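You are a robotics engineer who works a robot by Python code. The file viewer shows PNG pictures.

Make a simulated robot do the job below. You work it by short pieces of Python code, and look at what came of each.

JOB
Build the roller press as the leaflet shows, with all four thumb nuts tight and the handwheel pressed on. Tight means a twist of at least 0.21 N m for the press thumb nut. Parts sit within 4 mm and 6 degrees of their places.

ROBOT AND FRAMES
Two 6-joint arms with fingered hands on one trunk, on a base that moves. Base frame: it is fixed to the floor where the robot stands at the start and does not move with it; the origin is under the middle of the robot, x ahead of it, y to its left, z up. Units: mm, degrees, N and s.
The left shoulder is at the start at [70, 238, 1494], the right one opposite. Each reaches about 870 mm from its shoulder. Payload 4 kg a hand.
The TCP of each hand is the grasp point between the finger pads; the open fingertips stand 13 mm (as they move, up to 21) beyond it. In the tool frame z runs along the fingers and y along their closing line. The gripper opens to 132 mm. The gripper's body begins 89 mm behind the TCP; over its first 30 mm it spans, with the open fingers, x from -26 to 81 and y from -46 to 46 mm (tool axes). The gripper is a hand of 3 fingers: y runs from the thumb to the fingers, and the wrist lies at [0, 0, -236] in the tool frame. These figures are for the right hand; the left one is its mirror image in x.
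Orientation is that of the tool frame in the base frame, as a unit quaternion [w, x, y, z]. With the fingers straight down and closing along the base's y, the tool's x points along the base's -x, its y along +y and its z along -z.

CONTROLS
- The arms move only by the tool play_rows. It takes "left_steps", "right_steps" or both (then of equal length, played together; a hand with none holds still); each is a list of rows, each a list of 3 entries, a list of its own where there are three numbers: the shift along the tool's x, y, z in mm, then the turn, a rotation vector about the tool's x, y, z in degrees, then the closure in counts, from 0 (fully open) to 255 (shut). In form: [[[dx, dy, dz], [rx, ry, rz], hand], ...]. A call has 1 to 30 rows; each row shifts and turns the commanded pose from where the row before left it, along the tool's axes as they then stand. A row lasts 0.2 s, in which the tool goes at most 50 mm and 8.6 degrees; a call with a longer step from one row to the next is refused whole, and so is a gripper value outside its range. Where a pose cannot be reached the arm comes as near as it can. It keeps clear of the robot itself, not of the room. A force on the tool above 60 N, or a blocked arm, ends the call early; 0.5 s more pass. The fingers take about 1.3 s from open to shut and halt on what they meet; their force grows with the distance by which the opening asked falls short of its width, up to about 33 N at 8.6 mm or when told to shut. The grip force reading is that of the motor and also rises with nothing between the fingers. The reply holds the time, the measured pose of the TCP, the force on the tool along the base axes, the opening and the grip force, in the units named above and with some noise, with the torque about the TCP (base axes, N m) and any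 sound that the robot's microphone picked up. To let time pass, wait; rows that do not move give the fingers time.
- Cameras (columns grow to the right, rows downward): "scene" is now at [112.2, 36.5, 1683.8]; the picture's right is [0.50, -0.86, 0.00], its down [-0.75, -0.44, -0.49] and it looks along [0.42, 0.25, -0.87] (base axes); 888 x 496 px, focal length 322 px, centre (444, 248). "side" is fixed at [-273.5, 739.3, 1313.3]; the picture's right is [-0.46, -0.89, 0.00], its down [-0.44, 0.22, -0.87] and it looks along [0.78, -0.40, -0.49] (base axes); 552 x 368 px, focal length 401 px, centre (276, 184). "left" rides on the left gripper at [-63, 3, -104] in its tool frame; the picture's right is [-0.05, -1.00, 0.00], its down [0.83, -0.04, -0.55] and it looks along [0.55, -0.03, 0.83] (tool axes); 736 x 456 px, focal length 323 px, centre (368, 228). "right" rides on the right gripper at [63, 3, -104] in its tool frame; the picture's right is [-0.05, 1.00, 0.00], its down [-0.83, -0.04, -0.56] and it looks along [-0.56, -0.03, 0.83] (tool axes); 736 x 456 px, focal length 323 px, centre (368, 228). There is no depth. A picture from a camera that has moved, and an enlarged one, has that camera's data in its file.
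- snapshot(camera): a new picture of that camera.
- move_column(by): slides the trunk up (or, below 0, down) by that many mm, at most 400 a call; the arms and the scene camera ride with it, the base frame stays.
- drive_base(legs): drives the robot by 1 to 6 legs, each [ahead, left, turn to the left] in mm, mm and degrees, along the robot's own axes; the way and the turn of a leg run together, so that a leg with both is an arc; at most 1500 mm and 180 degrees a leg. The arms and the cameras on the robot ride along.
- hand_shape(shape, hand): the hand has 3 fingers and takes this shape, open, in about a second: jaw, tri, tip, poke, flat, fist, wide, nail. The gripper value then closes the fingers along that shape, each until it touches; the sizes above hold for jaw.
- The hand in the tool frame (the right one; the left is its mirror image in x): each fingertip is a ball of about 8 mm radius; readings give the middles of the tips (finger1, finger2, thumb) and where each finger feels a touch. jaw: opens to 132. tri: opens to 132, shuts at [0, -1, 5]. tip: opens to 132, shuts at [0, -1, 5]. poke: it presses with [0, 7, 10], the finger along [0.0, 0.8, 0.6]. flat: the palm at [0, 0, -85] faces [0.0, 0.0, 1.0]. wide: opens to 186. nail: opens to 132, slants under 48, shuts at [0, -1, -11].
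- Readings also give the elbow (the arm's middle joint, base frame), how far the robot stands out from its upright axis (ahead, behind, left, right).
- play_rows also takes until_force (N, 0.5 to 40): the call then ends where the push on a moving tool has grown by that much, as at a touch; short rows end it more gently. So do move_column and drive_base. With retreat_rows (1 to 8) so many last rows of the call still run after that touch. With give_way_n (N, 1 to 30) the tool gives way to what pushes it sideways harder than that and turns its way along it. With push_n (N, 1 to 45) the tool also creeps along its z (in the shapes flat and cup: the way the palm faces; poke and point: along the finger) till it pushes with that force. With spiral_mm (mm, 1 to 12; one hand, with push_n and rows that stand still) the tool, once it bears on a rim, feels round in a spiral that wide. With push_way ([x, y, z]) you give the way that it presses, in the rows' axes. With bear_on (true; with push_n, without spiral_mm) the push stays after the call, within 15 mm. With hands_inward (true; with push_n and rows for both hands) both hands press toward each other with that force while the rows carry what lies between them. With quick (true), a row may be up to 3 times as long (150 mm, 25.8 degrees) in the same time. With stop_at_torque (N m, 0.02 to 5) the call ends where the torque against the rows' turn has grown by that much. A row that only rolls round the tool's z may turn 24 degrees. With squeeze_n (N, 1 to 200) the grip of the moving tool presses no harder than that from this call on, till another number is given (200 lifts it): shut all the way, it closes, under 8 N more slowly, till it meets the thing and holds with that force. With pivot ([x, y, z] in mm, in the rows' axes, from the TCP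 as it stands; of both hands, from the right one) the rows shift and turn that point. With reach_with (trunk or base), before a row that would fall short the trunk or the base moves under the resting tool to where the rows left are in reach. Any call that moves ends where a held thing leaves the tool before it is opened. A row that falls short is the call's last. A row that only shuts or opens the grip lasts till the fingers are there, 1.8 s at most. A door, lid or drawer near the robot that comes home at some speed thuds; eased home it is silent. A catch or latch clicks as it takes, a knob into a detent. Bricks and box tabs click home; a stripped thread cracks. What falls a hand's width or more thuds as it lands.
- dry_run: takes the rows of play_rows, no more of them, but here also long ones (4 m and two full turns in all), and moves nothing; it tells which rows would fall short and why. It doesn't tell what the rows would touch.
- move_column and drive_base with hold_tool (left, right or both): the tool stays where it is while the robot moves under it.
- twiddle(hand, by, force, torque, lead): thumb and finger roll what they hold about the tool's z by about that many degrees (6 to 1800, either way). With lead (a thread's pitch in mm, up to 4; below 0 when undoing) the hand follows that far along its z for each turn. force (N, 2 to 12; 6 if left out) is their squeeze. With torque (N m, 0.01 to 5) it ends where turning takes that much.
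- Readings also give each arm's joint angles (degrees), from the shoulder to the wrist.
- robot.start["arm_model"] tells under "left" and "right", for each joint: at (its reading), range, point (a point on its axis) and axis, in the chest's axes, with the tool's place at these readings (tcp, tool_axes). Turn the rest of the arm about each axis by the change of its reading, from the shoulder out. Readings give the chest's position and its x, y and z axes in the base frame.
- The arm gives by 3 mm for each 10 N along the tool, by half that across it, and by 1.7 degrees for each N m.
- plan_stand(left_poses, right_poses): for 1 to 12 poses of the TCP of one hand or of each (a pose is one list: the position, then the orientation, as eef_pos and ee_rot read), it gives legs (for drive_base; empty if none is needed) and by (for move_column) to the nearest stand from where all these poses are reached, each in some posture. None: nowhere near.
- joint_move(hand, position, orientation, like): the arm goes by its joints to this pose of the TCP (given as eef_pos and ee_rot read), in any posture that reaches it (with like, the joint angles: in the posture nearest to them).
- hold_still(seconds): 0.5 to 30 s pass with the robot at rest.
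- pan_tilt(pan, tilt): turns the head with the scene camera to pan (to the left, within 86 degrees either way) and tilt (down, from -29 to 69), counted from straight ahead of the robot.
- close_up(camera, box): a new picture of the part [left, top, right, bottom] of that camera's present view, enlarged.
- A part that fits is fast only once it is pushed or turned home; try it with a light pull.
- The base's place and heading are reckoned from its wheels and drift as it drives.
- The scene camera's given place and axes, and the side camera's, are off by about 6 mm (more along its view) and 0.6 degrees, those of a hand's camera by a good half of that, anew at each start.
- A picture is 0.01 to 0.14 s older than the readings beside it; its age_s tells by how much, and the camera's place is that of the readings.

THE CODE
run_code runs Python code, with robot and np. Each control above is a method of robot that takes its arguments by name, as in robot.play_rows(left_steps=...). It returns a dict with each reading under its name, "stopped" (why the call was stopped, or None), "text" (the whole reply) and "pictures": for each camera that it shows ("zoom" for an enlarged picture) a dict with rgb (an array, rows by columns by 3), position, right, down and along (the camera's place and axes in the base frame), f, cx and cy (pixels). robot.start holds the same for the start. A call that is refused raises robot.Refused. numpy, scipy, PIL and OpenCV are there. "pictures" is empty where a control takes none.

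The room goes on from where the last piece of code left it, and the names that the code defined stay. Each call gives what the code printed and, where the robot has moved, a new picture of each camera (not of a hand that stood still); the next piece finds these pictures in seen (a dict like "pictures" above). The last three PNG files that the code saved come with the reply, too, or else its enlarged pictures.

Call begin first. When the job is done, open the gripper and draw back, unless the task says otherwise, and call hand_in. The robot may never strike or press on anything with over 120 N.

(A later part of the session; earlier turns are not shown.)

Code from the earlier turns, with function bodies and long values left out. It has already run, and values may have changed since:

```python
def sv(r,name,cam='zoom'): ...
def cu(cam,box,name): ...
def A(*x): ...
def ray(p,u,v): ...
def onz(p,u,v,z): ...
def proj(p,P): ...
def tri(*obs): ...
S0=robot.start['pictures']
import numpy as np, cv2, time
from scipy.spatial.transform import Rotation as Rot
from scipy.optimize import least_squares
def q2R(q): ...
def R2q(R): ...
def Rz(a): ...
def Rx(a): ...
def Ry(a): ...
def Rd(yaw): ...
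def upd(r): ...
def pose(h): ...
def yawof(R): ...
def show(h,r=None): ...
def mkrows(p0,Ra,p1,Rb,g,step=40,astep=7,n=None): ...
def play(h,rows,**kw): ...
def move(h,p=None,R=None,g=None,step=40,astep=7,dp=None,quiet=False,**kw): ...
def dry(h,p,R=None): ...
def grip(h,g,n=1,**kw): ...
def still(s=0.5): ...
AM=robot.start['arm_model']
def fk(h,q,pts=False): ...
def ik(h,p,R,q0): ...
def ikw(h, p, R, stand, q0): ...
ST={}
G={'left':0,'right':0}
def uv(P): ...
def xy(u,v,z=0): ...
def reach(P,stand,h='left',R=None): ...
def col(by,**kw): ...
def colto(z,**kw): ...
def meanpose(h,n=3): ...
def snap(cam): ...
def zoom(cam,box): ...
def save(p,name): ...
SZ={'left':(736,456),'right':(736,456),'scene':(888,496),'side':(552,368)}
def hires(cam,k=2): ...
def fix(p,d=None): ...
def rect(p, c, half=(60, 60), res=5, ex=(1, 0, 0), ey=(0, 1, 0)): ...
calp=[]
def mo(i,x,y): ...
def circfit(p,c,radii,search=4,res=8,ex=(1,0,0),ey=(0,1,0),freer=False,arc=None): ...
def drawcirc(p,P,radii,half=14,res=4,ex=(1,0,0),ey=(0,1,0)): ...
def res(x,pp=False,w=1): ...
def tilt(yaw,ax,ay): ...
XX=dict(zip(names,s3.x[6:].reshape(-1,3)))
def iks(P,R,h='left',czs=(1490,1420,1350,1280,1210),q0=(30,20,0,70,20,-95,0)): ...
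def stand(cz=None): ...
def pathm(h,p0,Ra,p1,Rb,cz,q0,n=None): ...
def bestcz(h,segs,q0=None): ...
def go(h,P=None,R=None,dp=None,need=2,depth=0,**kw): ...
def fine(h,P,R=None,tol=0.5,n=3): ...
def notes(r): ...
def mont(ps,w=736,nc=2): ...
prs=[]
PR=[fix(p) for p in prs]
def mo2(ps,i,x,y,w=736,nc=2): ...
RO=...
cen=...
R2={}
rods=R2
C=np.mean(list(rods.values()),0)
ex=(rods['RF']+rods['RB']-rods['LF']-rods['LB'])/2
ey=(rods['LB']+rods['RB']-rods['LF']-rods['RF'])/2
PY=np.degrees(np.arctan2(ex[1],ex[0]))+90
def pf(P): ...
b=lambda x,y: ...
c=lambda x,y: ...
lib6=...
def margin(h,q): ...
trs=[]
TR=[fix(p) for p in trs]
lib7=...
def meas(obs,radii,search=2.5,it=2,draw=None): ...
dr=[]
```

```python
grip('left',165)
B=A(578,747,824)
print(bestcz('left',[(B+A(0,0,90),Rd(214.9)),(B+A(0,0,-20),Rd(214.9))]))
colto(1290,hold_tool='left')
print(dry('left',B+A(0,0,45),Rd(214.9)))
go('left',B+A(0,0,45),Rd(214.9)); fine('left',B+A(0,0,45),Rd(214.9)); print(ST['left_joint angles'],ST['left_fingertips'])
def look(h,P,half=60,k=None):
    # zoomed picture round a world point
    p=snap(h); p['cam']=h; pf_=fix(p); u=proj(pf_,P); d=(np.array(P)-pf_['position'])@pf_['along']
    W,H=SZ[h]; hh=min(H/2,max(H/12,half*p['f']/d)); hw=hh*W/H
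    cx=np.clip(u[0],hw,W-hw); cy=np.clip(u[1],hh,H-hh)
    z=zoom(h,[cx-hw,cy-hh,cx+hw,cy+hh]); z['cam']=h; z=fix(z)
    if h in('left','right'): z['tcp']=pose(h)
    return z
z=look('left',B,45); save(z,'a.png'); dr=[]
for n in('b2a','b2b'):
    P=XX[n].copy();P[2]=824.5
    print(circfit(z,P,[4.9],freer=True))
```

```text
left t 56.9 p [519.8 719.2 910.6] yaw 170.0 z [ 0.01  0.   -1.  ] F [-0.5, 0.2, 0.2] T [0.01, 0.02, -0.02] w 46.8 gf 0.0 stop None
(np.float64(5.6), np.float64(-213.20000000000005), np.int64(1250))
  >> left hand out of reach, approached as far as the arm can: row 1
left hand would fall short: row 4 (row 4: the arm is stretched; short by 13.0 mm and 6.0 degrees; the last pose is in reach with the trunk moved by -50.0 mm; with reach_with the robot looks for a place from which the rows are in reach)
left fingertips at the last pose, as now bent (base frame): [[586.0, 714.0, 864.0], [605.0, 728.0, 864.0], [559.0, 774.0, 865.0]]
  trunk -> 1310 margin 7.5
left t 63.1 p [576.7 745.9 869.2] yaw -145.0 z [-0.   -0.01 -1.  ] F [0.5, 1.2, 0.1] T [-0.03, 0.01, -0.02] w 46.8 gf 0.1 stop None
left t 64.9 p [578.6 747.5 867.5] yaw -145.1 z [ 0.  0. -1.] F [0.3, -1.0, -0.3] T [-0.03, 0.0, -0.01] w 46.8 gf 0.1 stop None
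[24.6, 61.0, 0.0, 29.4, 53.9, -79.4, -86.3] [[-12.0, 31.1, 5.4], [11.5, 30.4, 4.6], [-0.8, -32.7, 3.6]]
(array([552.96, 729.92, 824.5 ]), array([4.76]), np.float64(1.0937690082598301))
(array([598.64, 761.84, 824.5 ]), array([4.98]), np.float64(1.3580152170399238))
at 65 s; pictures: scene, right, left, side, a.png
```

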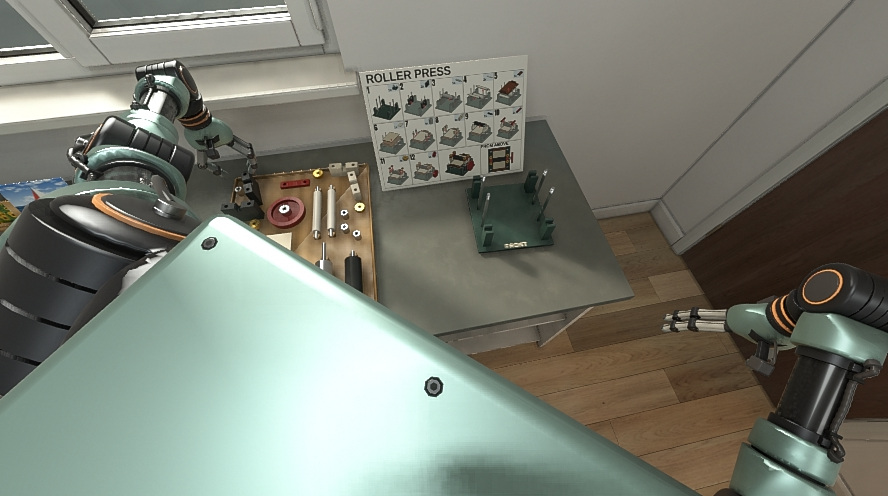

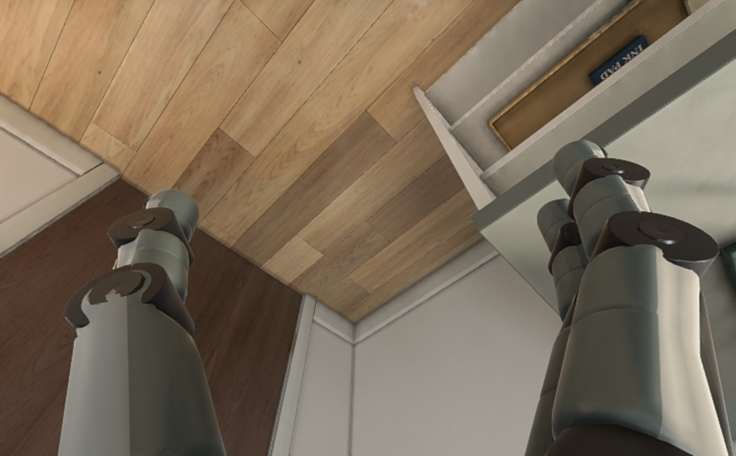

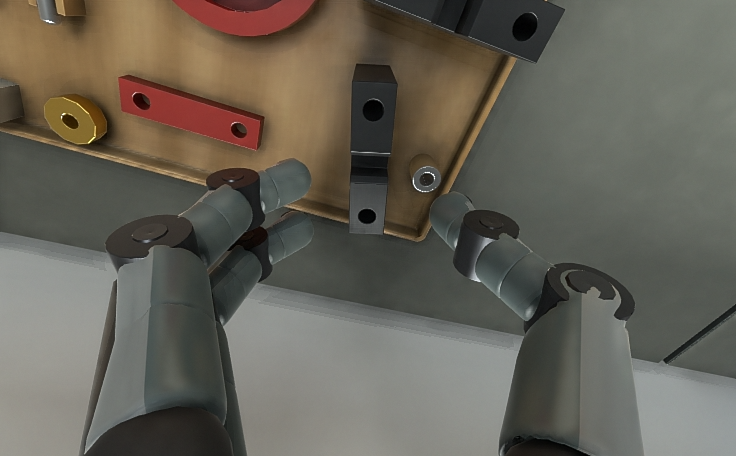

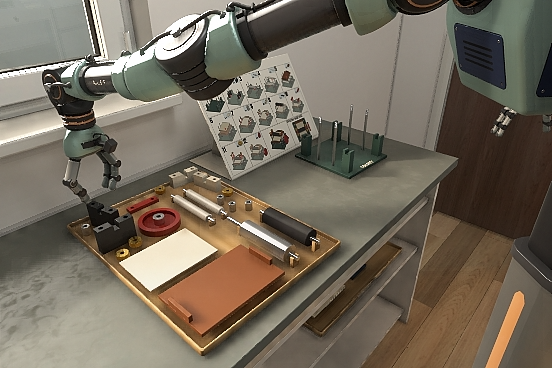

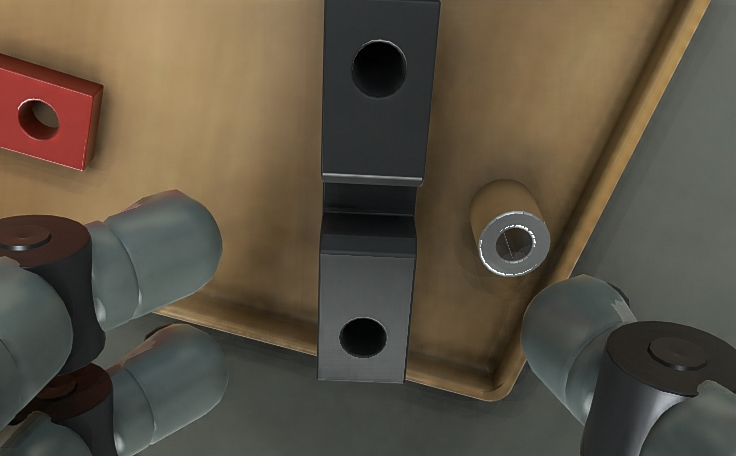

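```python
fine('left',[575.8,745.9,867],Rd(214.9))
grip('left',176)
r=col(808-pose('left')[0][2],until_force=5); show('left')
r=grip('left',255); print(r['text'])
```

```text
left t 66.4 p [575.5 746.3 868.2] yaw -145.1 z [ 0.  0. -1.] F [-0.1, -0.7, -0.9] T [0.0, 0.02, -0.03] w 46.8 gf 0.1 stop None
left t 67.3 p [575.4 746.2 868.1] yaw -145.1 z [ 0.  0. -1.] F [-0.3, -0.6, 0.0] T [0.0, -0.01, 0.0] w 40.4 gf 0.0 stop None
left t 71.5 p [575.4 745.7 808.5] yaw -145.1 z [ 0.  0. -1.] F [-0.3, -0.9, -0.2] T [0.01, 0.03, 0.0] w 41.0 gf 0.0 stop None
left t 73.4 p [575.5 745.9 808.1] yaw -145.1 z [ 0.  0. -1.] F [-0.1, 1.2, -0.2] T [0.0, -0.05, 0.03] w 17.6 gf 33.2 stop None
t: 73.4
left_eef_pos: [575.5, 745.9, 808.1]
left_ee_rot: [0.0, 0.954, 0.3, 0.0]
left_wrist_force: [-0.1, 1.2, -0.2]
left_mean force: [0.06, -0.29, 0.25]
left_ft_torque: [0.0, -0.05, 0.03]
left_width: 17.6
left_grip_force: 33.2
left_shape: jaw
left_fingertips: [[-12.6, 13.9, 5.2], [11.4, 14.7, 4.3], [-0.4, -16.2, 3.1]]
left_touch: [[-11.2, 9.2, 5.0], [12.2, 8.8, 4.4], [0.1, -11.1, 3.6]]
left_joint angles: [21.4, 61.5, 0.0, 32.0, 56.3, -79.2, -84.8]
left_elbow: [316.8, 574.0, 1117.9]
right_eef_pos: [341.8, -335.5, 835.6]
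right_ee_rot: [0.002, 0.17, 0.985, 0.001]
right_wrist_force: [-0.3, 0.0, 0.9]
right_mean force: [0.09, 0.11, -0.13]
right_ft_torque: [0.02, 0.0, 0.0]
right_width: 132.1
right_grip_force: 0.1
right_shape: jaw
right_fingertips: [[11.8, 73.6, 4.8], [-11.5, 73.9, 4.7], [0.6, -74.8, 3.9]]
right_joint angles: [14.9, 18.1, 0.0, 100.8, 19.5, -114.8, -86.2]
right_elbow: [55.3, -245.3, 964.0]
left joints allow a turn about the tool's z of: [80.0, -250.0]
trunk travel left (down, up): [-694.0, 246.0]
robot x, y, heading: [1.4, 132.4, -19.4]
stands out: [518.0, 270.0, 822.0, 412.0]
chest position: [2.4, 133.2, 1251.5]
chest axes: [[0.9429, -0.3329, -0.0021], [0.3329, 0.943, -0.0013], [0.0024, 0.0005, 1.0]]
head pan, tilt: [30.2, 60.7]
at 73 s; pictures: scene, right, left, side
```

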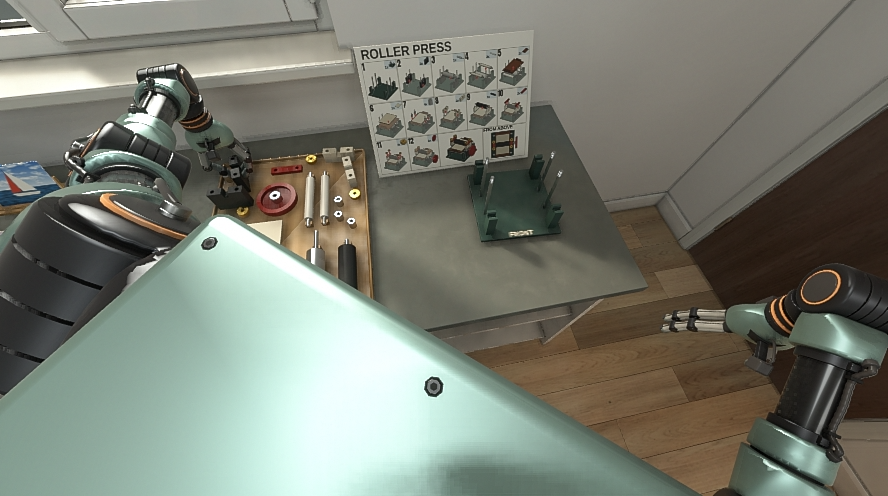

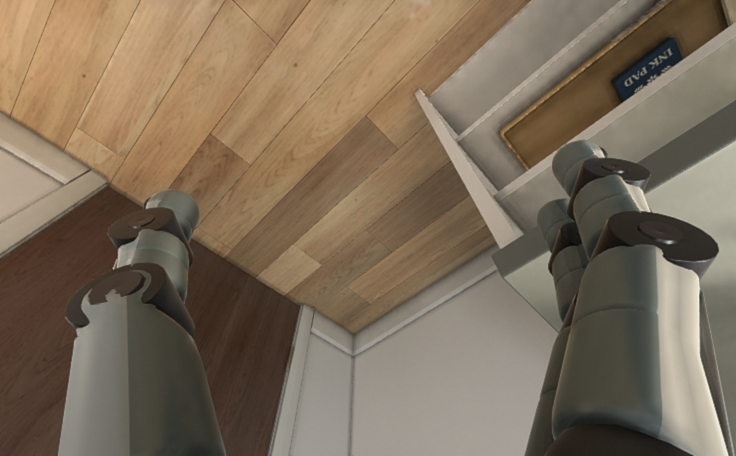

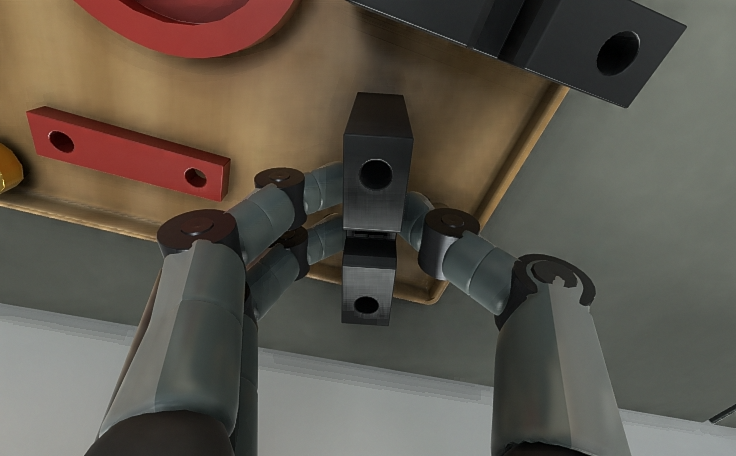

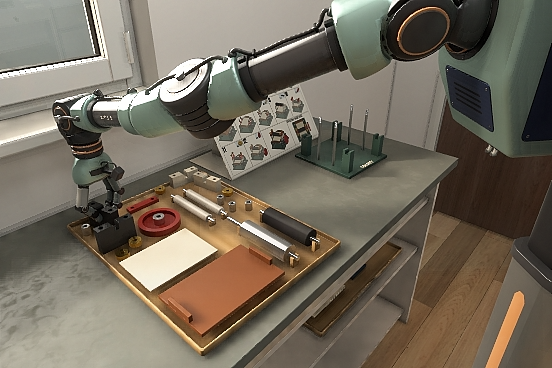

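```python
r=col(40); r=col(170); show('left')
allp=calp+prs+trs
Ms=[];ts=[]
for p in allp:
    t,R=p['tcp']; Cm=Rot.from_matrix(np.array([p['right'],p['down'],p['along']]).T).as_matrix()
    Ms.append(R.T@Cm); ts.append(R.T@(p['position']-t))
MOUNT={'left':(np.mean(ts,0),Rot.from_matrix(np.array(Ms)).mean().as_matrix())}
print(MOUNT,np.std(ts,0))
lib8=r'''
def toolpic(h,box=None):
    z=snap(h) if box is None else zoom(h,box)
    z=dict(z); t,M=MOUNT[h]; z['position']=t.copy(); z['right'],z['down'],z['along']=M.T; z['cam']=h
    return fix(z)
def toolpose(h):
    # finer tool pose from the camera's data
    p=snap(h); t,M=MOUNT[h]; Cm=Rot.from_matrix(np.array([p['right'],p['down'],p['along']]).T).as_matrix()
    R=Cm@M.T; return np.array(p['position'])-R@t,R
def mark(p,pts,col=(0,255,0),r=3,lines=()):
    im=p['rgb'].copy() if isinstance(p,dict) else p
    for P in pts:
        u=proj(p,P)-.5; cv2.circle(im,(int(u[0]*16),int(u[1]*16)),r*16,col,1,cv2.LINE_AA,4)
    for L in lines:
        u=proj(p,np.array(L))-.5; cv2.polylines(im,[(u*16).astype(np.int32)],False,col,1,cv2.LINE_AA,4)
    return im
'''
open('lib.py','a').write(lib8); exec(lib8)
z=toolpic('left',[170,80,580,334]); 
ha,ra,_=circfit(z,A(-28,-1,-16),[4.8],freer=True); hb,rb,_=circfit(z,A(28,-1,-16),[4.8],freer=True); print(ha,ra,hb,rb,np.linalg.norm(ha-hb))
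save(z,'a.png')
z1=toolpic('left',[285,85,469,199]); z2=toolpic('left',[285,220,469,334]); save(np.vstack([z1['rgb'],z2['rgb']]),'b.png')
```

```text
left t 77.2 p [ 576.6  746.1 1017.6] yaw -145.6 z [ 0.  0. -1.] F [-0.1, -0.3, 0.0] T [0.01, 0.01, 0.01] w 17.9 gf 32.4 stop None
{'left': (array([ -64.2 ,    4.23, -103.45]), array([[-0.05,  0.83,  0.55],
       [-1.  , -0.04, -0.03],
       [-0.  , -0.55,  0.83]]))} [1.36 0.92 1.04]
[-25.53   0.56 -16.  ] [5.] [ 30.63   0.63 -16.  ] [4.99] 56.16026276467424
at 77 s; pictures: scene, right, left, side, a.png, b.png
```

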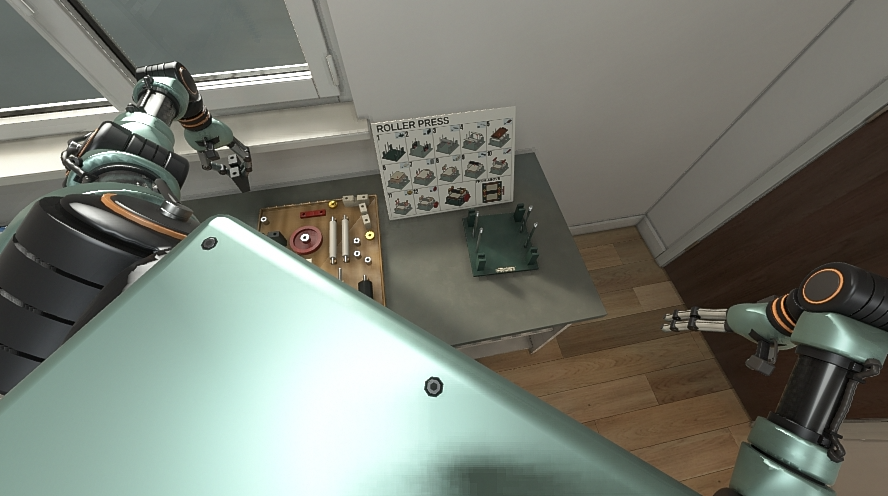

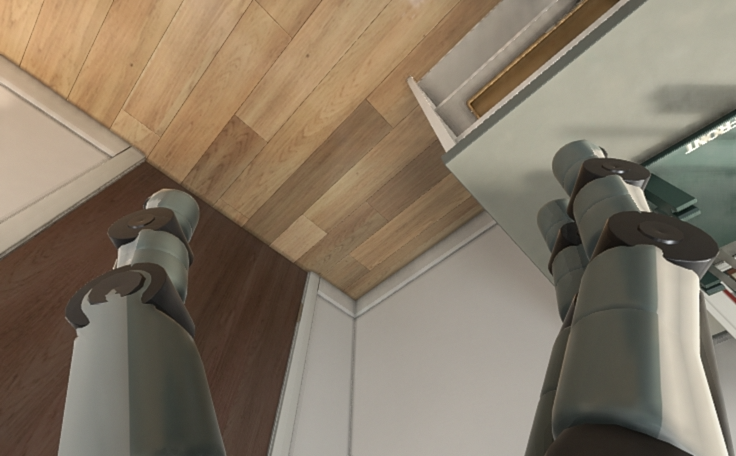

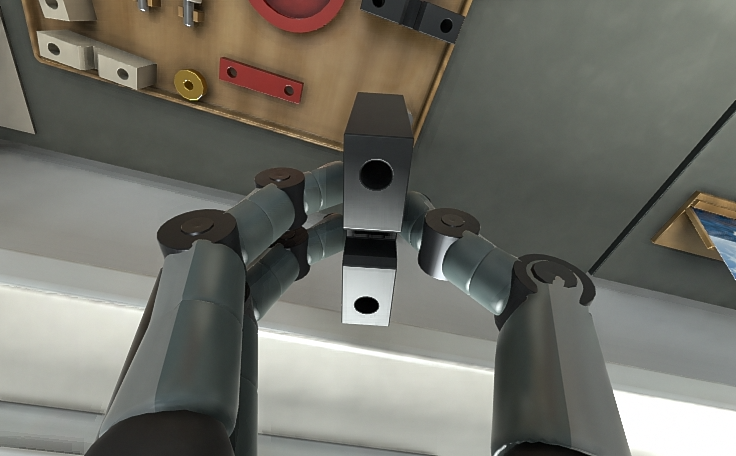

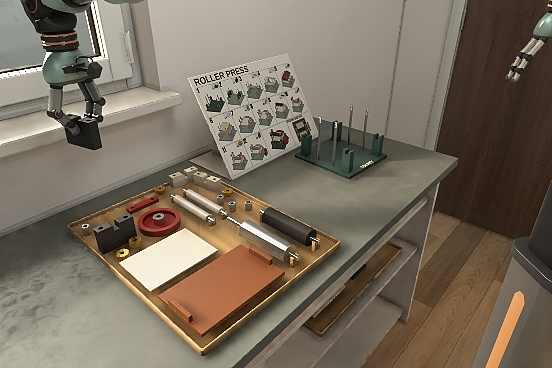

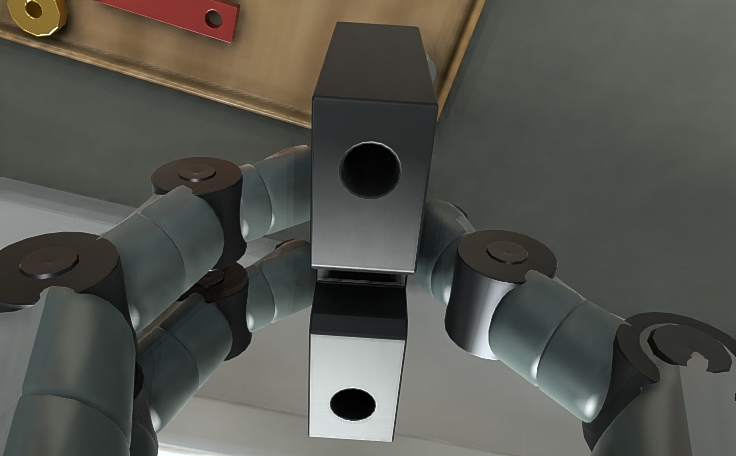

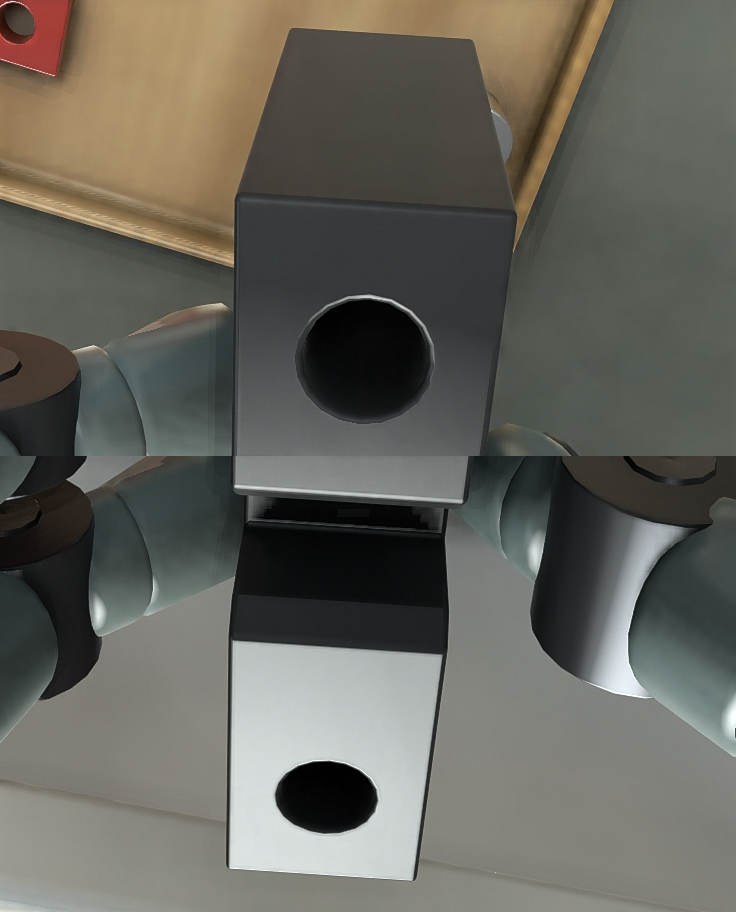

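```python
M0=MOUNT['left'][1]
for p in allp:
    t,R=p['tcp']; Cm=Rot.from_matrix(np.array([p['right'],p['down'],p['along']]).T).as_matrix()
    print(t.round(0),round(yawof(R)),'world',p['position']-t-R@A(-63,3,-104),'tool',R.T@(p['position']-t),np.degrees(Rot.from_matrix(Cm@M0.T@R.T).as_rotvec()))
for i in range(3):
    still(0.5); print(pose('left')[0],toolpose('left')[0])
```

```text
[517. 479. 905.] -20 world [-0.78  0.38 -2.08] tool [ -62.13    3.1  -101.92] [ 0.11 -0.01  0.01]
[540. 501. 946.] 20 world [-0.6  -0.94 -0.78] tool [ -62.12    2.32 -103.22] [ 0.07  0.05 -0.01]
[523. 500. 900.] 70 world [-2.03 -0.6   0.8 ] tool [ -61.74    4.7  -104.81] [ 0.01 -0.03  0.07]
[499. 480. 943.] 120 world [-1.44 -1.07 -1.96] tool [ -62.79    4.79 -102.05] [ 0.05  0.03 -0.02]
[510. 480. 898.] 160 world [-2.49 -2.1  -1.39] tool [ -64.63    5.82 -102.59] [-0.05  0.08  0.11]
[511. 499. 930.] -160 world [-1.52 -1.14  0.05] tool [ -64.82    3.55 -104.06] [-0.02  0.01 -0.09]
[440. 562. 900.] -160 world [-1.33 -2.11 -1.84] tool [ -64.02    4.51 -101.5 ] [-0.02  0.02 -0.03]
[527. 421. 878.] 179 world [-1.66 -1.57 -1.48] tool [ -65.05    4.59 -103.18] [0.05 0.06 0.06]
[522. 538. 901.] 130 world [-2.84  0.45  0.31] tool [ -65.18    4.67 -104.93] [-0.05 -0.06 -0.08]
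[ 542.  128. 1035.] -162 world [-2.7  -2.2  -0.68] tool [ -66.26    4.24 -103.33] [-0.03  0.05 -0.06]
[644.  61. 997.] -162 world [-1.26 -1.08 -0.62] tool [ -64.52    3.64 -103.37] [0.11 0.01 0.02]
[631. 129. 991.] 120 world [-2.66 -0.09  0.86] tool [ -64.25    5.34 -104.86] [-0.01 -0.16 -0.  ]
[578. 121. 982.] 160 world [-1.77 -0.75  0.13] tool [ -64.42    4.3  -104.13] [ 0.06 -0.09  0.03]
[467. 693. 930.] -162 world [-1.15 -2.4  -0.12] tool [ -64.83    4.93 -103.86] [ 0.02 -0.05  0.03]
[520. 720. 910.] 170 world [-3.19  0.65 -0.1 ] tool [ -66.25    2.92 -103.92] [-0.13  0.12 -0.07]
[ 575.   746.  1017.8] [ 574.82  747.56 1017.55]
[ 575.1  745.8 1017.8] [ 574.93  747.33 1017.54]
[ 575.1  745.9 1017.7] [ 574.92  747.43 1017.54]
at 79 s; pictures: scene, side
```

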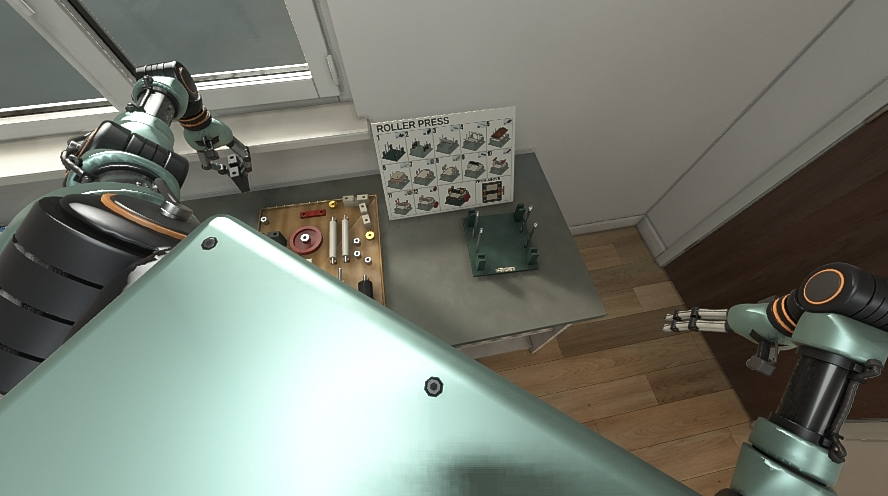

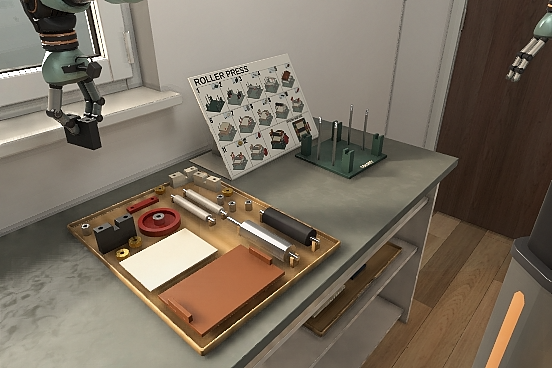

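```python
Am=np.vstack([np.hstack([np.eye(3),p['tcp'][1]]) for p in allp]+[np.hstack([np.zeros((3,3)),np.eye(3)*3])]); bm=np.r_[np.concatenate([p['position']-p['tcp'][0] for p in allp]),3*A(-63,3,-104)]
x=np.linalg.lstsq(Am,bm,rcond=None)[0]; print(x)
MOUNT['left']=(x[3:].copy(),M0)
lib9=r'''
def tp(h):
    return toolpose(h) if h in MOUNT else pose(h)
def fine(h,P,R=None,tol=0.4,n=4,atol=0.25,**kw):
    P=np.array(P,float)
    for i in range(n+1):
        p,Ra=tp(h); Rr=Ra if R is None else R
        e=np.linalg.norm(p-P); ea=np.degrees(np.linalg.norm(Rot.from_matrix(Ra.T@Rr).as_rotvec()))
        if (e<tol and ea<atol) or i==n: break
        r=play(h,mkrows(p,Ra,P,Rr,G[h],30,7),**kw); notes(r)
        if r['stopped']: print('STOP',r['stopped']); p,Ra=tp(h); break
    print(h,'fine',i,'at',p,'err',p-P,'aerr %.2f'%ea,'F',ST[h+'_wrist_force'])
    return p,Ra
def rel(h,d,n=None,step=10,g=None,**kw):
    p,Ra=pose(h); d=np.array(d,float)
    r=play(h,mkrows(p,Ra,p+d,Ra,G[h] if g is None else g,step,7,n),**kw); notes(r); show(h); return r
def pnp(obs,x0,prior=None):
    # obs: (pic,(u,v),model point); returns t,R
    def f(x):
        R=Rot.from_rotvec(np.radians(x[3:6])).as_matrix()
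        r=np.concatenate([proj(p,x[:3]+R@np.array(m,float))-np.array(u) for p,u,m in obs])
        if prior is not None: r=np.r_[r,(x-x0)/np.array(prior)]
        return r
    s=least_squares(f,np.array(x0,float)); return s.x,s.fun
'''
open('lib.py','a').write(lib9); exec(lib9)
z1=toolpic('left',[285,85,469,199]); z2=toolpic('left',[285,220,469,334])
ha,ra,_=circfit(z1,A(-26,-1,-16),[4.9],freer=True); hb,rb,_=circfit(z2,A(29,-1,-16),[4.9],freer=True); print(ha,ra,hb,rb,np.linalg.norm(ha-hb))
def f(x):
    L,Wd,H=x[6:]; R=Rot.from_rotvec(np.radians(x[3:6])).as_matrix()
    obs=[(z1,proj(z1,ha),(-28,0,0)),(z2,proj(z2,hb),(28,0,0)),(z1,(235,193),(-L,Wd,0)),(z1,(517,209),(-L,-Wd,0)),(z1,(289,27),(-L,Wd,H)),(z1,(474,39),(-L,-Wd,H)),(z2,(226,869-456),(L,Wd,0)),(z2,(417,881-456),(L,-Wd,0))]
    return np.concatenate([proj(p,x[:3]+R@A(*m))-A(*u) for p,u,m in obs])
s=least_squares(f,[0,0,-16,0,0,0,40,10,56]); print(s.x,s.fun)
```

```text
[  -1.61   -0.87   -0.59  -63.32    3.29 -104.  ]
[-24.44  -0.34 -16.  ] [5.05] [ 32.08  -0.28 -16.  ] [5.1] 56.526363831826664
[  2.94  -0.28 -16.87   2.17  -0.38  -0.02  40.17   9.9   56.38] [-0.1  -1.65  0.63 -2.83 -0.34 -0.19  0.25  1.89 -0.66 -0.07  0.44 -0.24  1.01  1.32 -1.18  1.72]
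at 79 s; pictures: 360_zoom.png, 361_zoom.png
```

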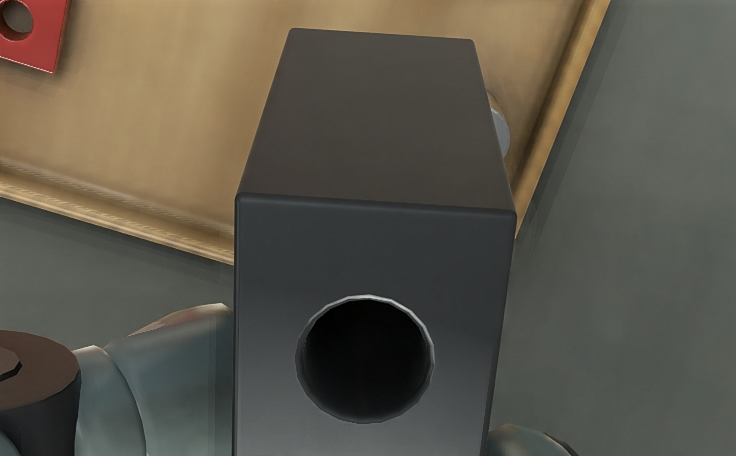

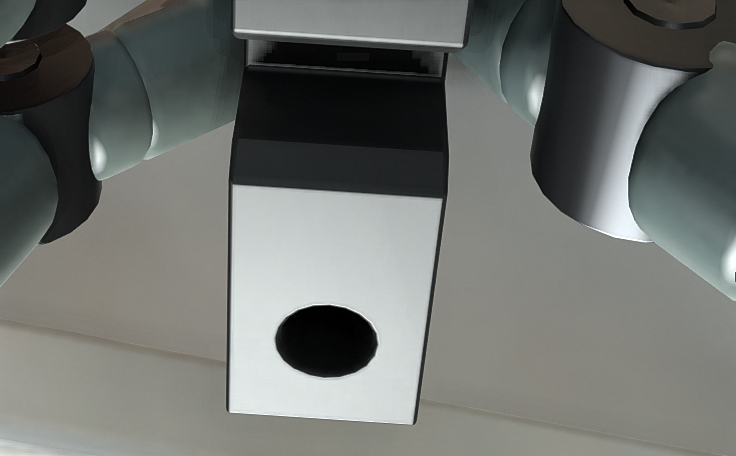

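```python
BL=s.x.copy()
go('left',[540,430,1020],Rd(198))
lib10=r'''
def drive_to(x,y,hd,**kw):
    c=ST['robot x, y, heading']; d=Rz(-c[2])@A(x-c[0],y-c[1],0); legs=[[float(d[0]),float(d[1]),0.]]
    if abs(hd-c[2])>1: legs.append([0,0,float(hd-c[2])])
    r=upd(robot.drive_base(legs=legs,**kw)); notes(r); print('base',ST['robot x, y, heading'],ST['stopped']); return r
'''
open('lib.py','a').write(lib10); exec(lib10)
drive_to(37,39,-25); show('left')
print(dry('left',[668,-27,985],Rd(198.3)))
go('left',[668,-27,985],Rd(198.3)); print(ST['left_joint angles'])
```

```text
left t 81.5 p [ 543.4  430.6 1018.4] yaw -161.6 z [-0. -0. -1.] F [0.8, -0.3, -1.4] T [-0.02, 0.05, -0.01] w 17.4 gf 32.9 stop None
base [39.3, 35.9, -25.4] None
left t 83.8 p [ 607.3  280.  1019.1] yaw -167.0 z [ 0.    0.01 -1.  ] F [0.4, -1.4, -1.5] T [0.02, 0.0, 0.01] w 17.4 gf 32.9 stop None
every row is in reach
left fingertips at the last pose, as now bent (base frame): [[660.0, -44.0, 981.0], [683.0, -36.0, 981.0], [662.0, -11.0, 983.0]]
left t 86.6 p [670.6 -27.4 985.6] yaw -161.7 z [-0. -0. -1.] F [1.1, -0.2, -0.8] T [0.0, -0.03, 0.01] w 17.3 gf 33.0 stop None
[35.5, -3.1, 0.0, 61.6, -2.3, -97.1, -45.4]
at 87 s; pictures: scene, right, left, side
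```

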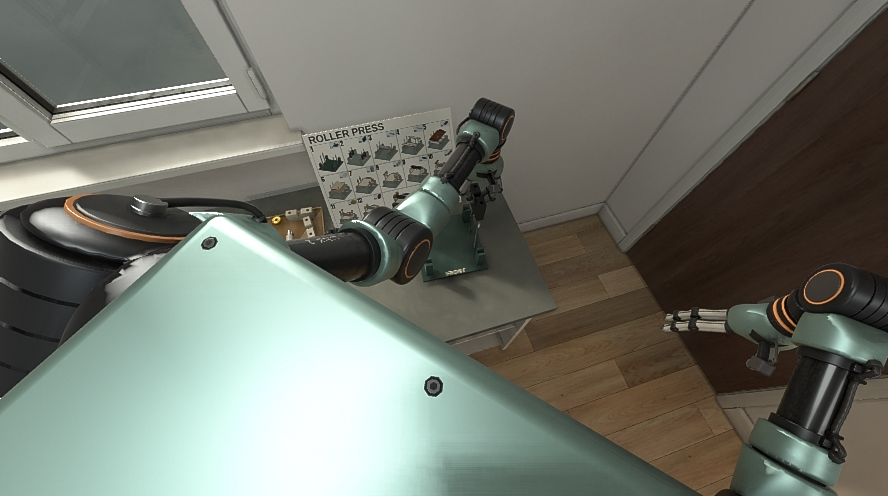

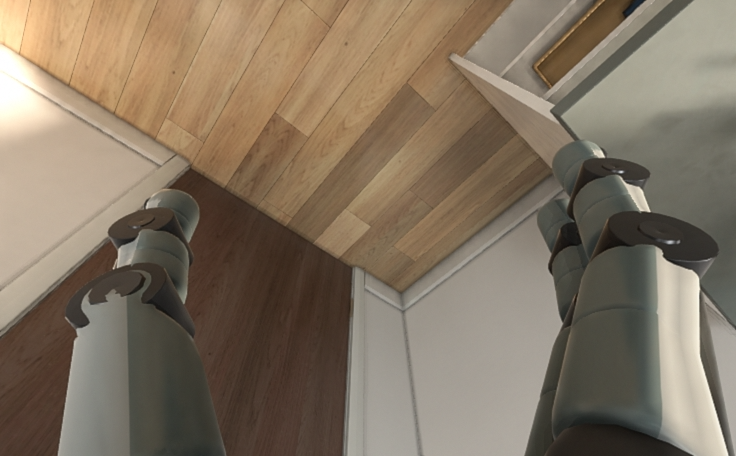

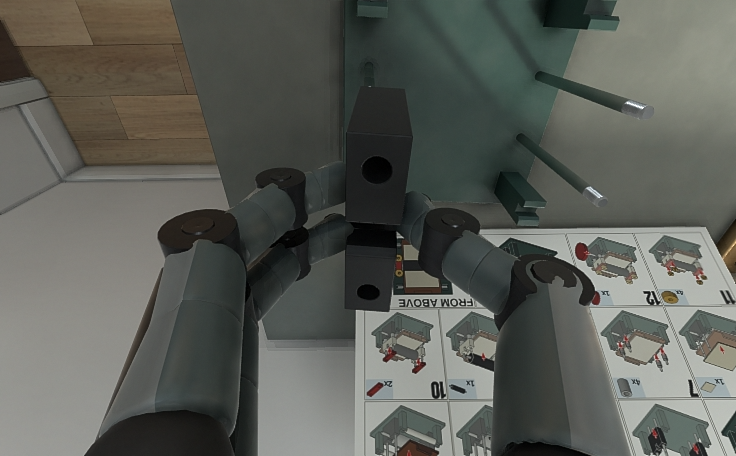

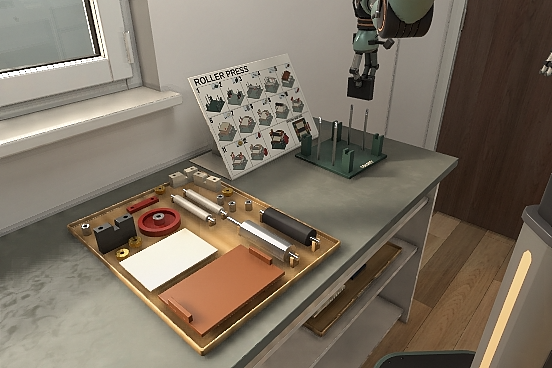

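```python
print(ST['left_fingertips'],ST.get('left_touch'))
z1=toolpic('left',[285,80,469,194]); z2=toolpic('left',[285,210,469,324]); save(np.vstack([z1['rgb'],z2['rgb']]),'b.png')
go('left',[675,45,990],Rd(198.3)); pa=fix(hires('left',2)); save(pa,'a.png')
```

```text
[[-12.6, 13.9, 5.2], [11.4, 14.7, 4.3], [-0.2, -16.4, 2.3]] [[-12.6, 9.6, 3.8], [11.8, 9.6, 3.5], [0.4, -9.9, 3.5]]
left t 87.6 p [670.7  44.7 989.5] yaw -161.8 z [ 0. -0. -1.] F [0.6, -0.4, -0.6] T [0.02, 0.03, 0.0] w 17.3 gf 32.9 stop None
at 88 s; pictures: scene, left, side, b.png, a.png
```

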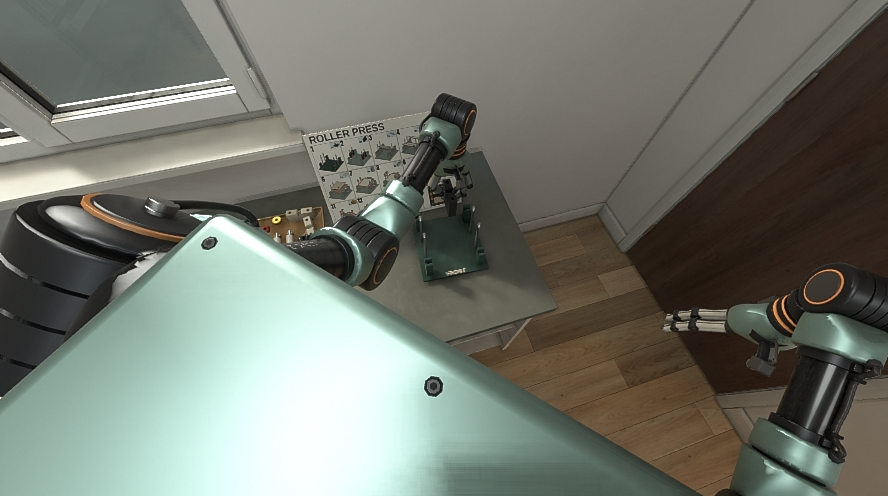

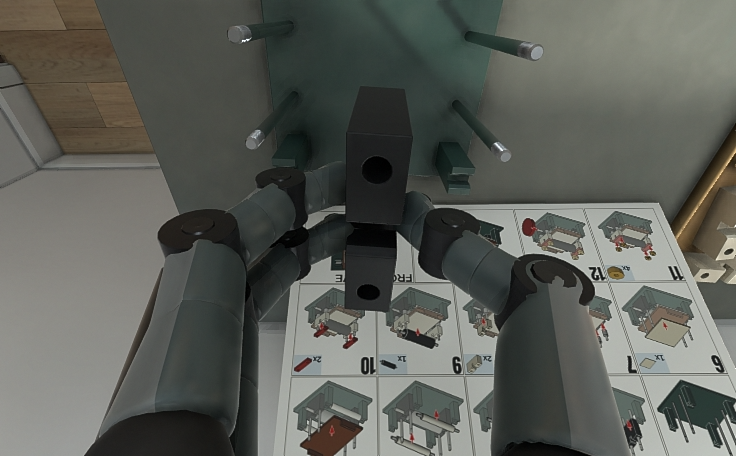

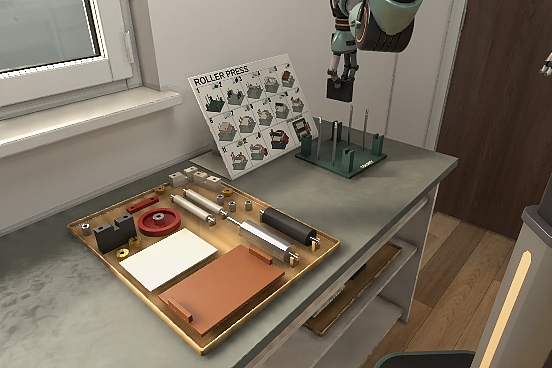

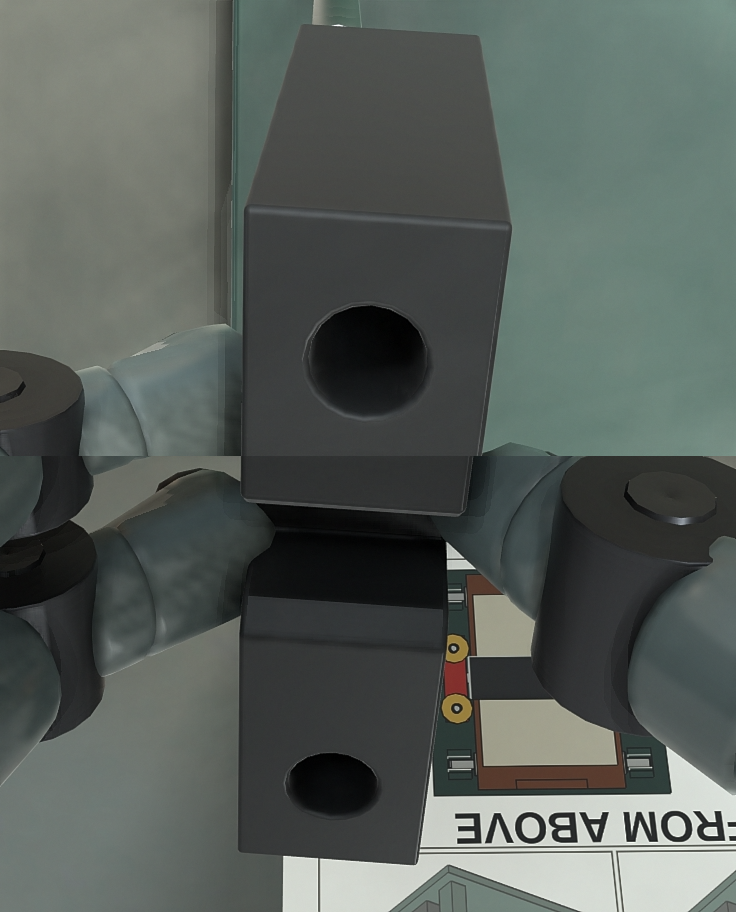

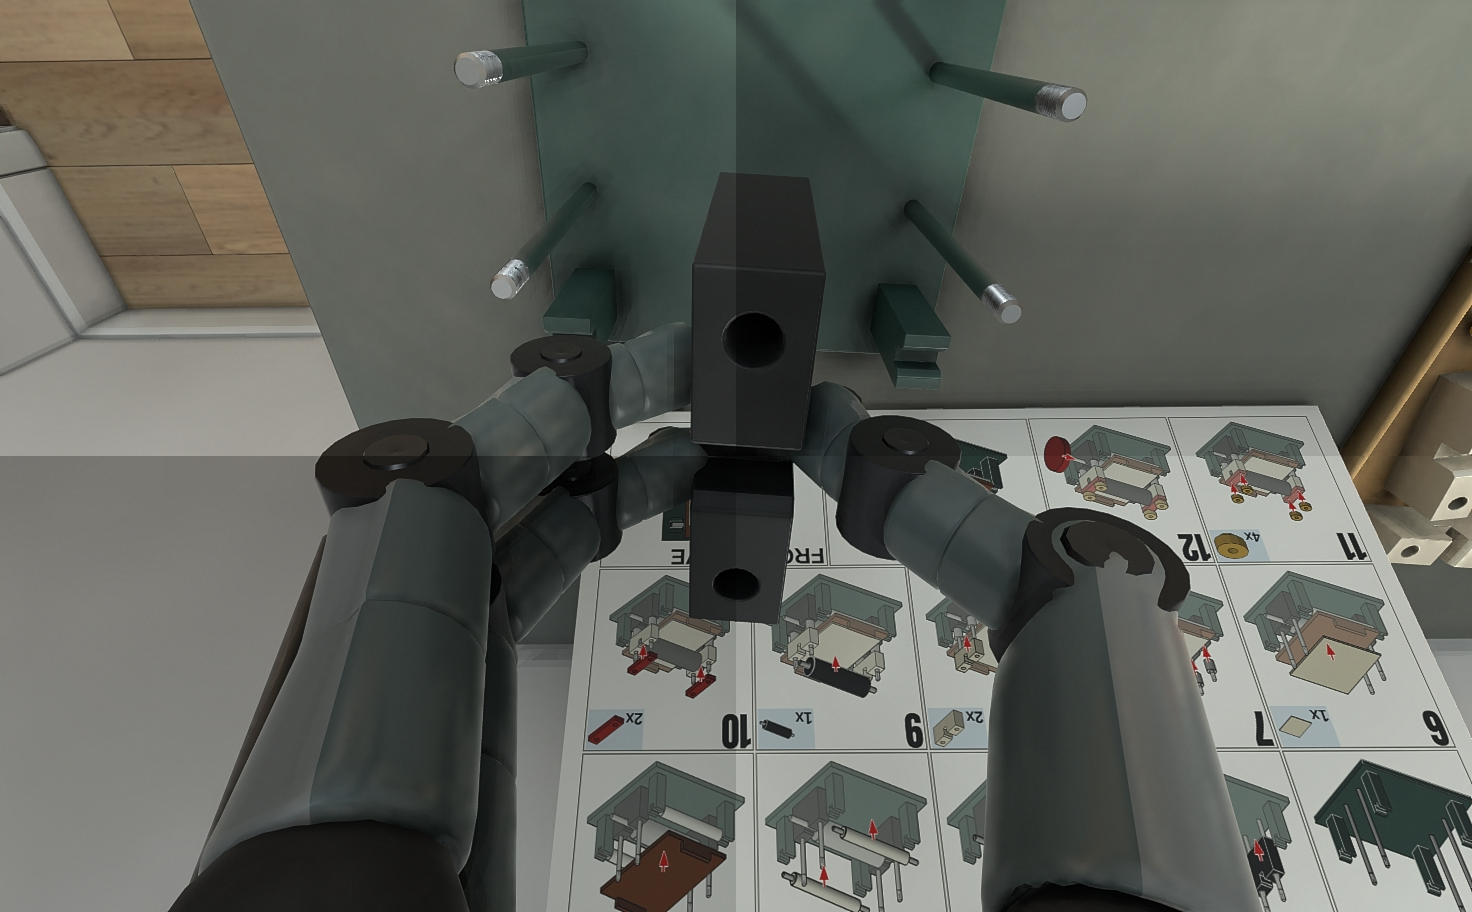

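```python
z1=toolpic('left',[285,80,469,194]); z2=toolpic('left',[285,210,469,324]); 
ha,ra,_=circfit(z1,onz(z1,367,360,-12),[4.9],freer=True,search=1); hb,rb,_=circfit(z2,onz(z2,332,786-456,-12),[4.9],freer=True,search=1); print(ha,ra,hb,rb,np.linalg.norm(ha-hb))
L,Wd,H=40.1,9.9,56.2
obs=[(z1,proj(z1,ha),(-28,0,0)),(z2,proj(z2,hb),(28,0,0)),(z1,(245,205),(-L,Wd,0)),(z1,(512,221),(-L,-Wd,0)),(z1,(302,24),(-L,Wd,H)),(z1,(479,35),(-L,-Wd,H)),(z2,(238,852-456),(L,Wd,0)),(z2,(417,865-456),(L,-Wd,0))]
BL,e=pnp(obs,[0,0,-12,0,0,0]); print(BL,e)
im=np.vstack([z1['rgb'],z2['rgb']]); save(im,'b.png')
lib11=r'''
RM={'LF':(-76.5,-28,0),'LB':(-76.5,28,0),'RF':(76.5,-28,0),'RB':(76.5,28,0)}
def PW(x,y,z): return np.array([PRS[0],PRS[1],0])+Rz(PRS[3]-90)@np.array([x,y,0.])+np.array([0,0,z+PRS[2]-909.6])
def rodw(n): return PW(RM[n][0],RM[n][1],909.6)
def locrods(px,h='left',name=None,search=0.8):
    # px: rod -> rough pixel in the plain picture
    base=snap(h); base['cam']=h; base=fix(base); obs=[];dr=[]
    for n,u in px.items():
        P=onz(base,*u,PRS[2]) if u is not None else rodw(n); z=look(h,P,12)
        P2,rr,s_=circfit(z,P,[3.0],search=search,res=12); obs.append((n,z,proj(z,P2))); dr.append(drawcirc(z,P2,rr,8,12))
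    x0=np.array(PRS)
    def f(x):
        r=[proj(z,np.array([x[0],x[1],x[2]])+Rz(x[3]-90)@np.array(RM[n],float))-u for n,z,u in obs]
        return np.r_[np.concatenate(r),(x[2]-x0[2])/(.5 if len(obs)>2 else .1),(x[3]-x0[3])/.5]
    s=least_squares(f,x0); print('press',s.x,'was',x0,'res',s.fun.round(1))
    if name: save(np.hstack(dr),name)
    return s.x
'''
open('lib.py','a').write(lib11); exec(lib11)
PRS=np.array([C[0],C[1],909.6,18.4])
PRS=locrods({'RF':(234,35),'RB':(251,144),'LF':(537,52),'LB':(505,157)},name='a.png')
```

```text
[-24.41  -0.66 -12.  ] [4.66] [ 28.61  -0.67 -12.  ] [4.43] 53.02175039609106
[  3.78  -0.79 -10.03   2.83  -2.85  -0.14] [ 0.02 -0.26  0.49 -1.33 -0.72 -0.8   0.54  1.03 -2.51  0.03  2.25  0.78  0.14  0.2  -0.15  0.38]
press [645.37  41.24 908.61  18.44] was [644.66  45.51 909.6   18.4 ] res [-0.1 -1.5  1.1  2.   0.4 -1.3 -1.5  1.5 -2.   0.1]
at 88 s; pictures: b.png, a.png
```

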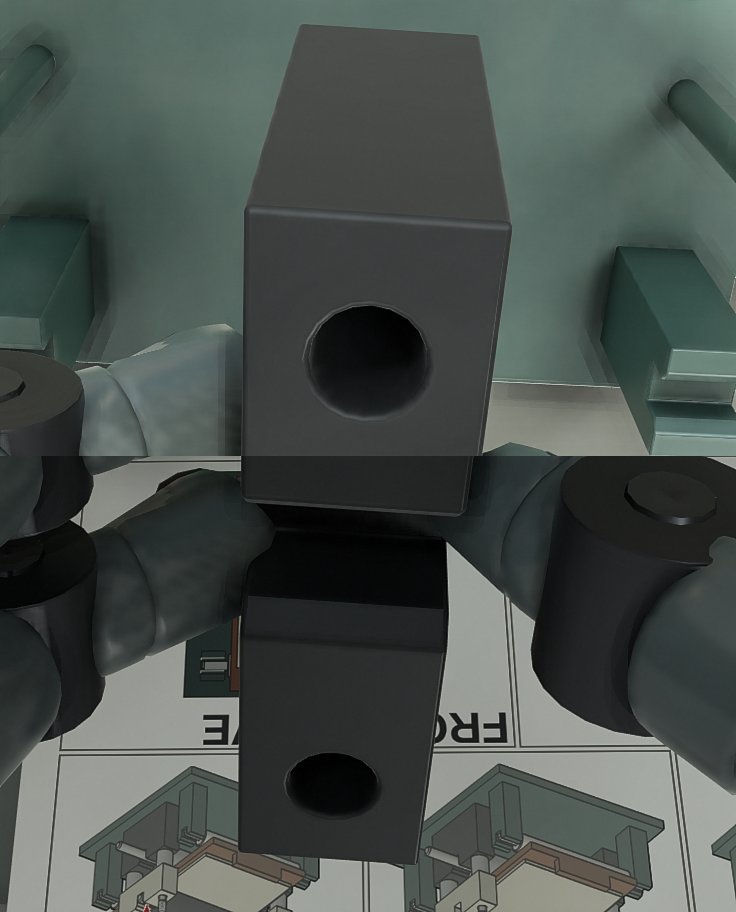

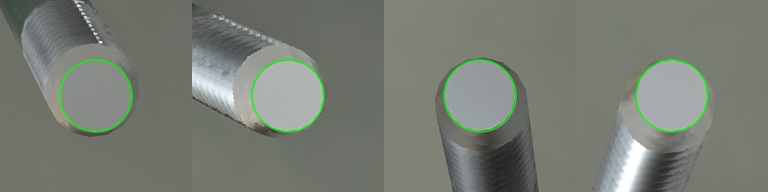

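```python
lib12=r'''
def toolfor(X,Pw,Rw):
    Rb=Rot.from_rotvec(np.radians(X[3:6])).as_matrix(); RT=Rw@Rb.T; return np.array(Pw)-RT@np.array(X[:3]),RT
def view(cam,P,half=50):
    p=snap(cam); u=proj(p,P); d=(np.array(P)-p['position'])@p['along']; W,H=SZ[cam]
    hh=min(H/2,max(H/14,half*p['f']/d)); hw=hh*W/H; cx=np.clip(u[0],hw,W-hw); cy=np.clip(u[1],hh,H-hh)
    return zoom(cam,[cx-hw,cy-hh,cx+hw,cy+hh])
'''
open('lib.py','a').write(lib12); exec(lib12)
PT,RT=toolfor(BL,PW(76.5,0,909.6+56.2+5),Rd(PRS[3]+180)); print(PT)
go('left',PT+A(0,0,10),RT); fine('left',PT,RT)
save(view('side',PW(76.5,0,915),50),'a.png'); save(view('scene',PW(76.5,0,915),50),'b.png')
z=look('left',PW(76.5,-28,909),30); save(mark(z,[rodw('RF')]),'c.png')
```

```text
[666.86 -33.58 959.65]
left t 88.7 p [668.9 -31.6 969.6] yaw -161.6 z [ 0.07 -0.02 -1.  ] F [-0.4, 0.7, -1.0] T [-0.01, -0.03, 0.02] w 17.3 gf 32.7 stop None
left fine 4 at [666.71 -34.75 959.42] err [-0.15 -1.17 -0.23] aerr 0.14 F [0.3, -0.5, -0.4]
at 91 s; pictures: scene, left, side, a.png, b.png, c.png
```

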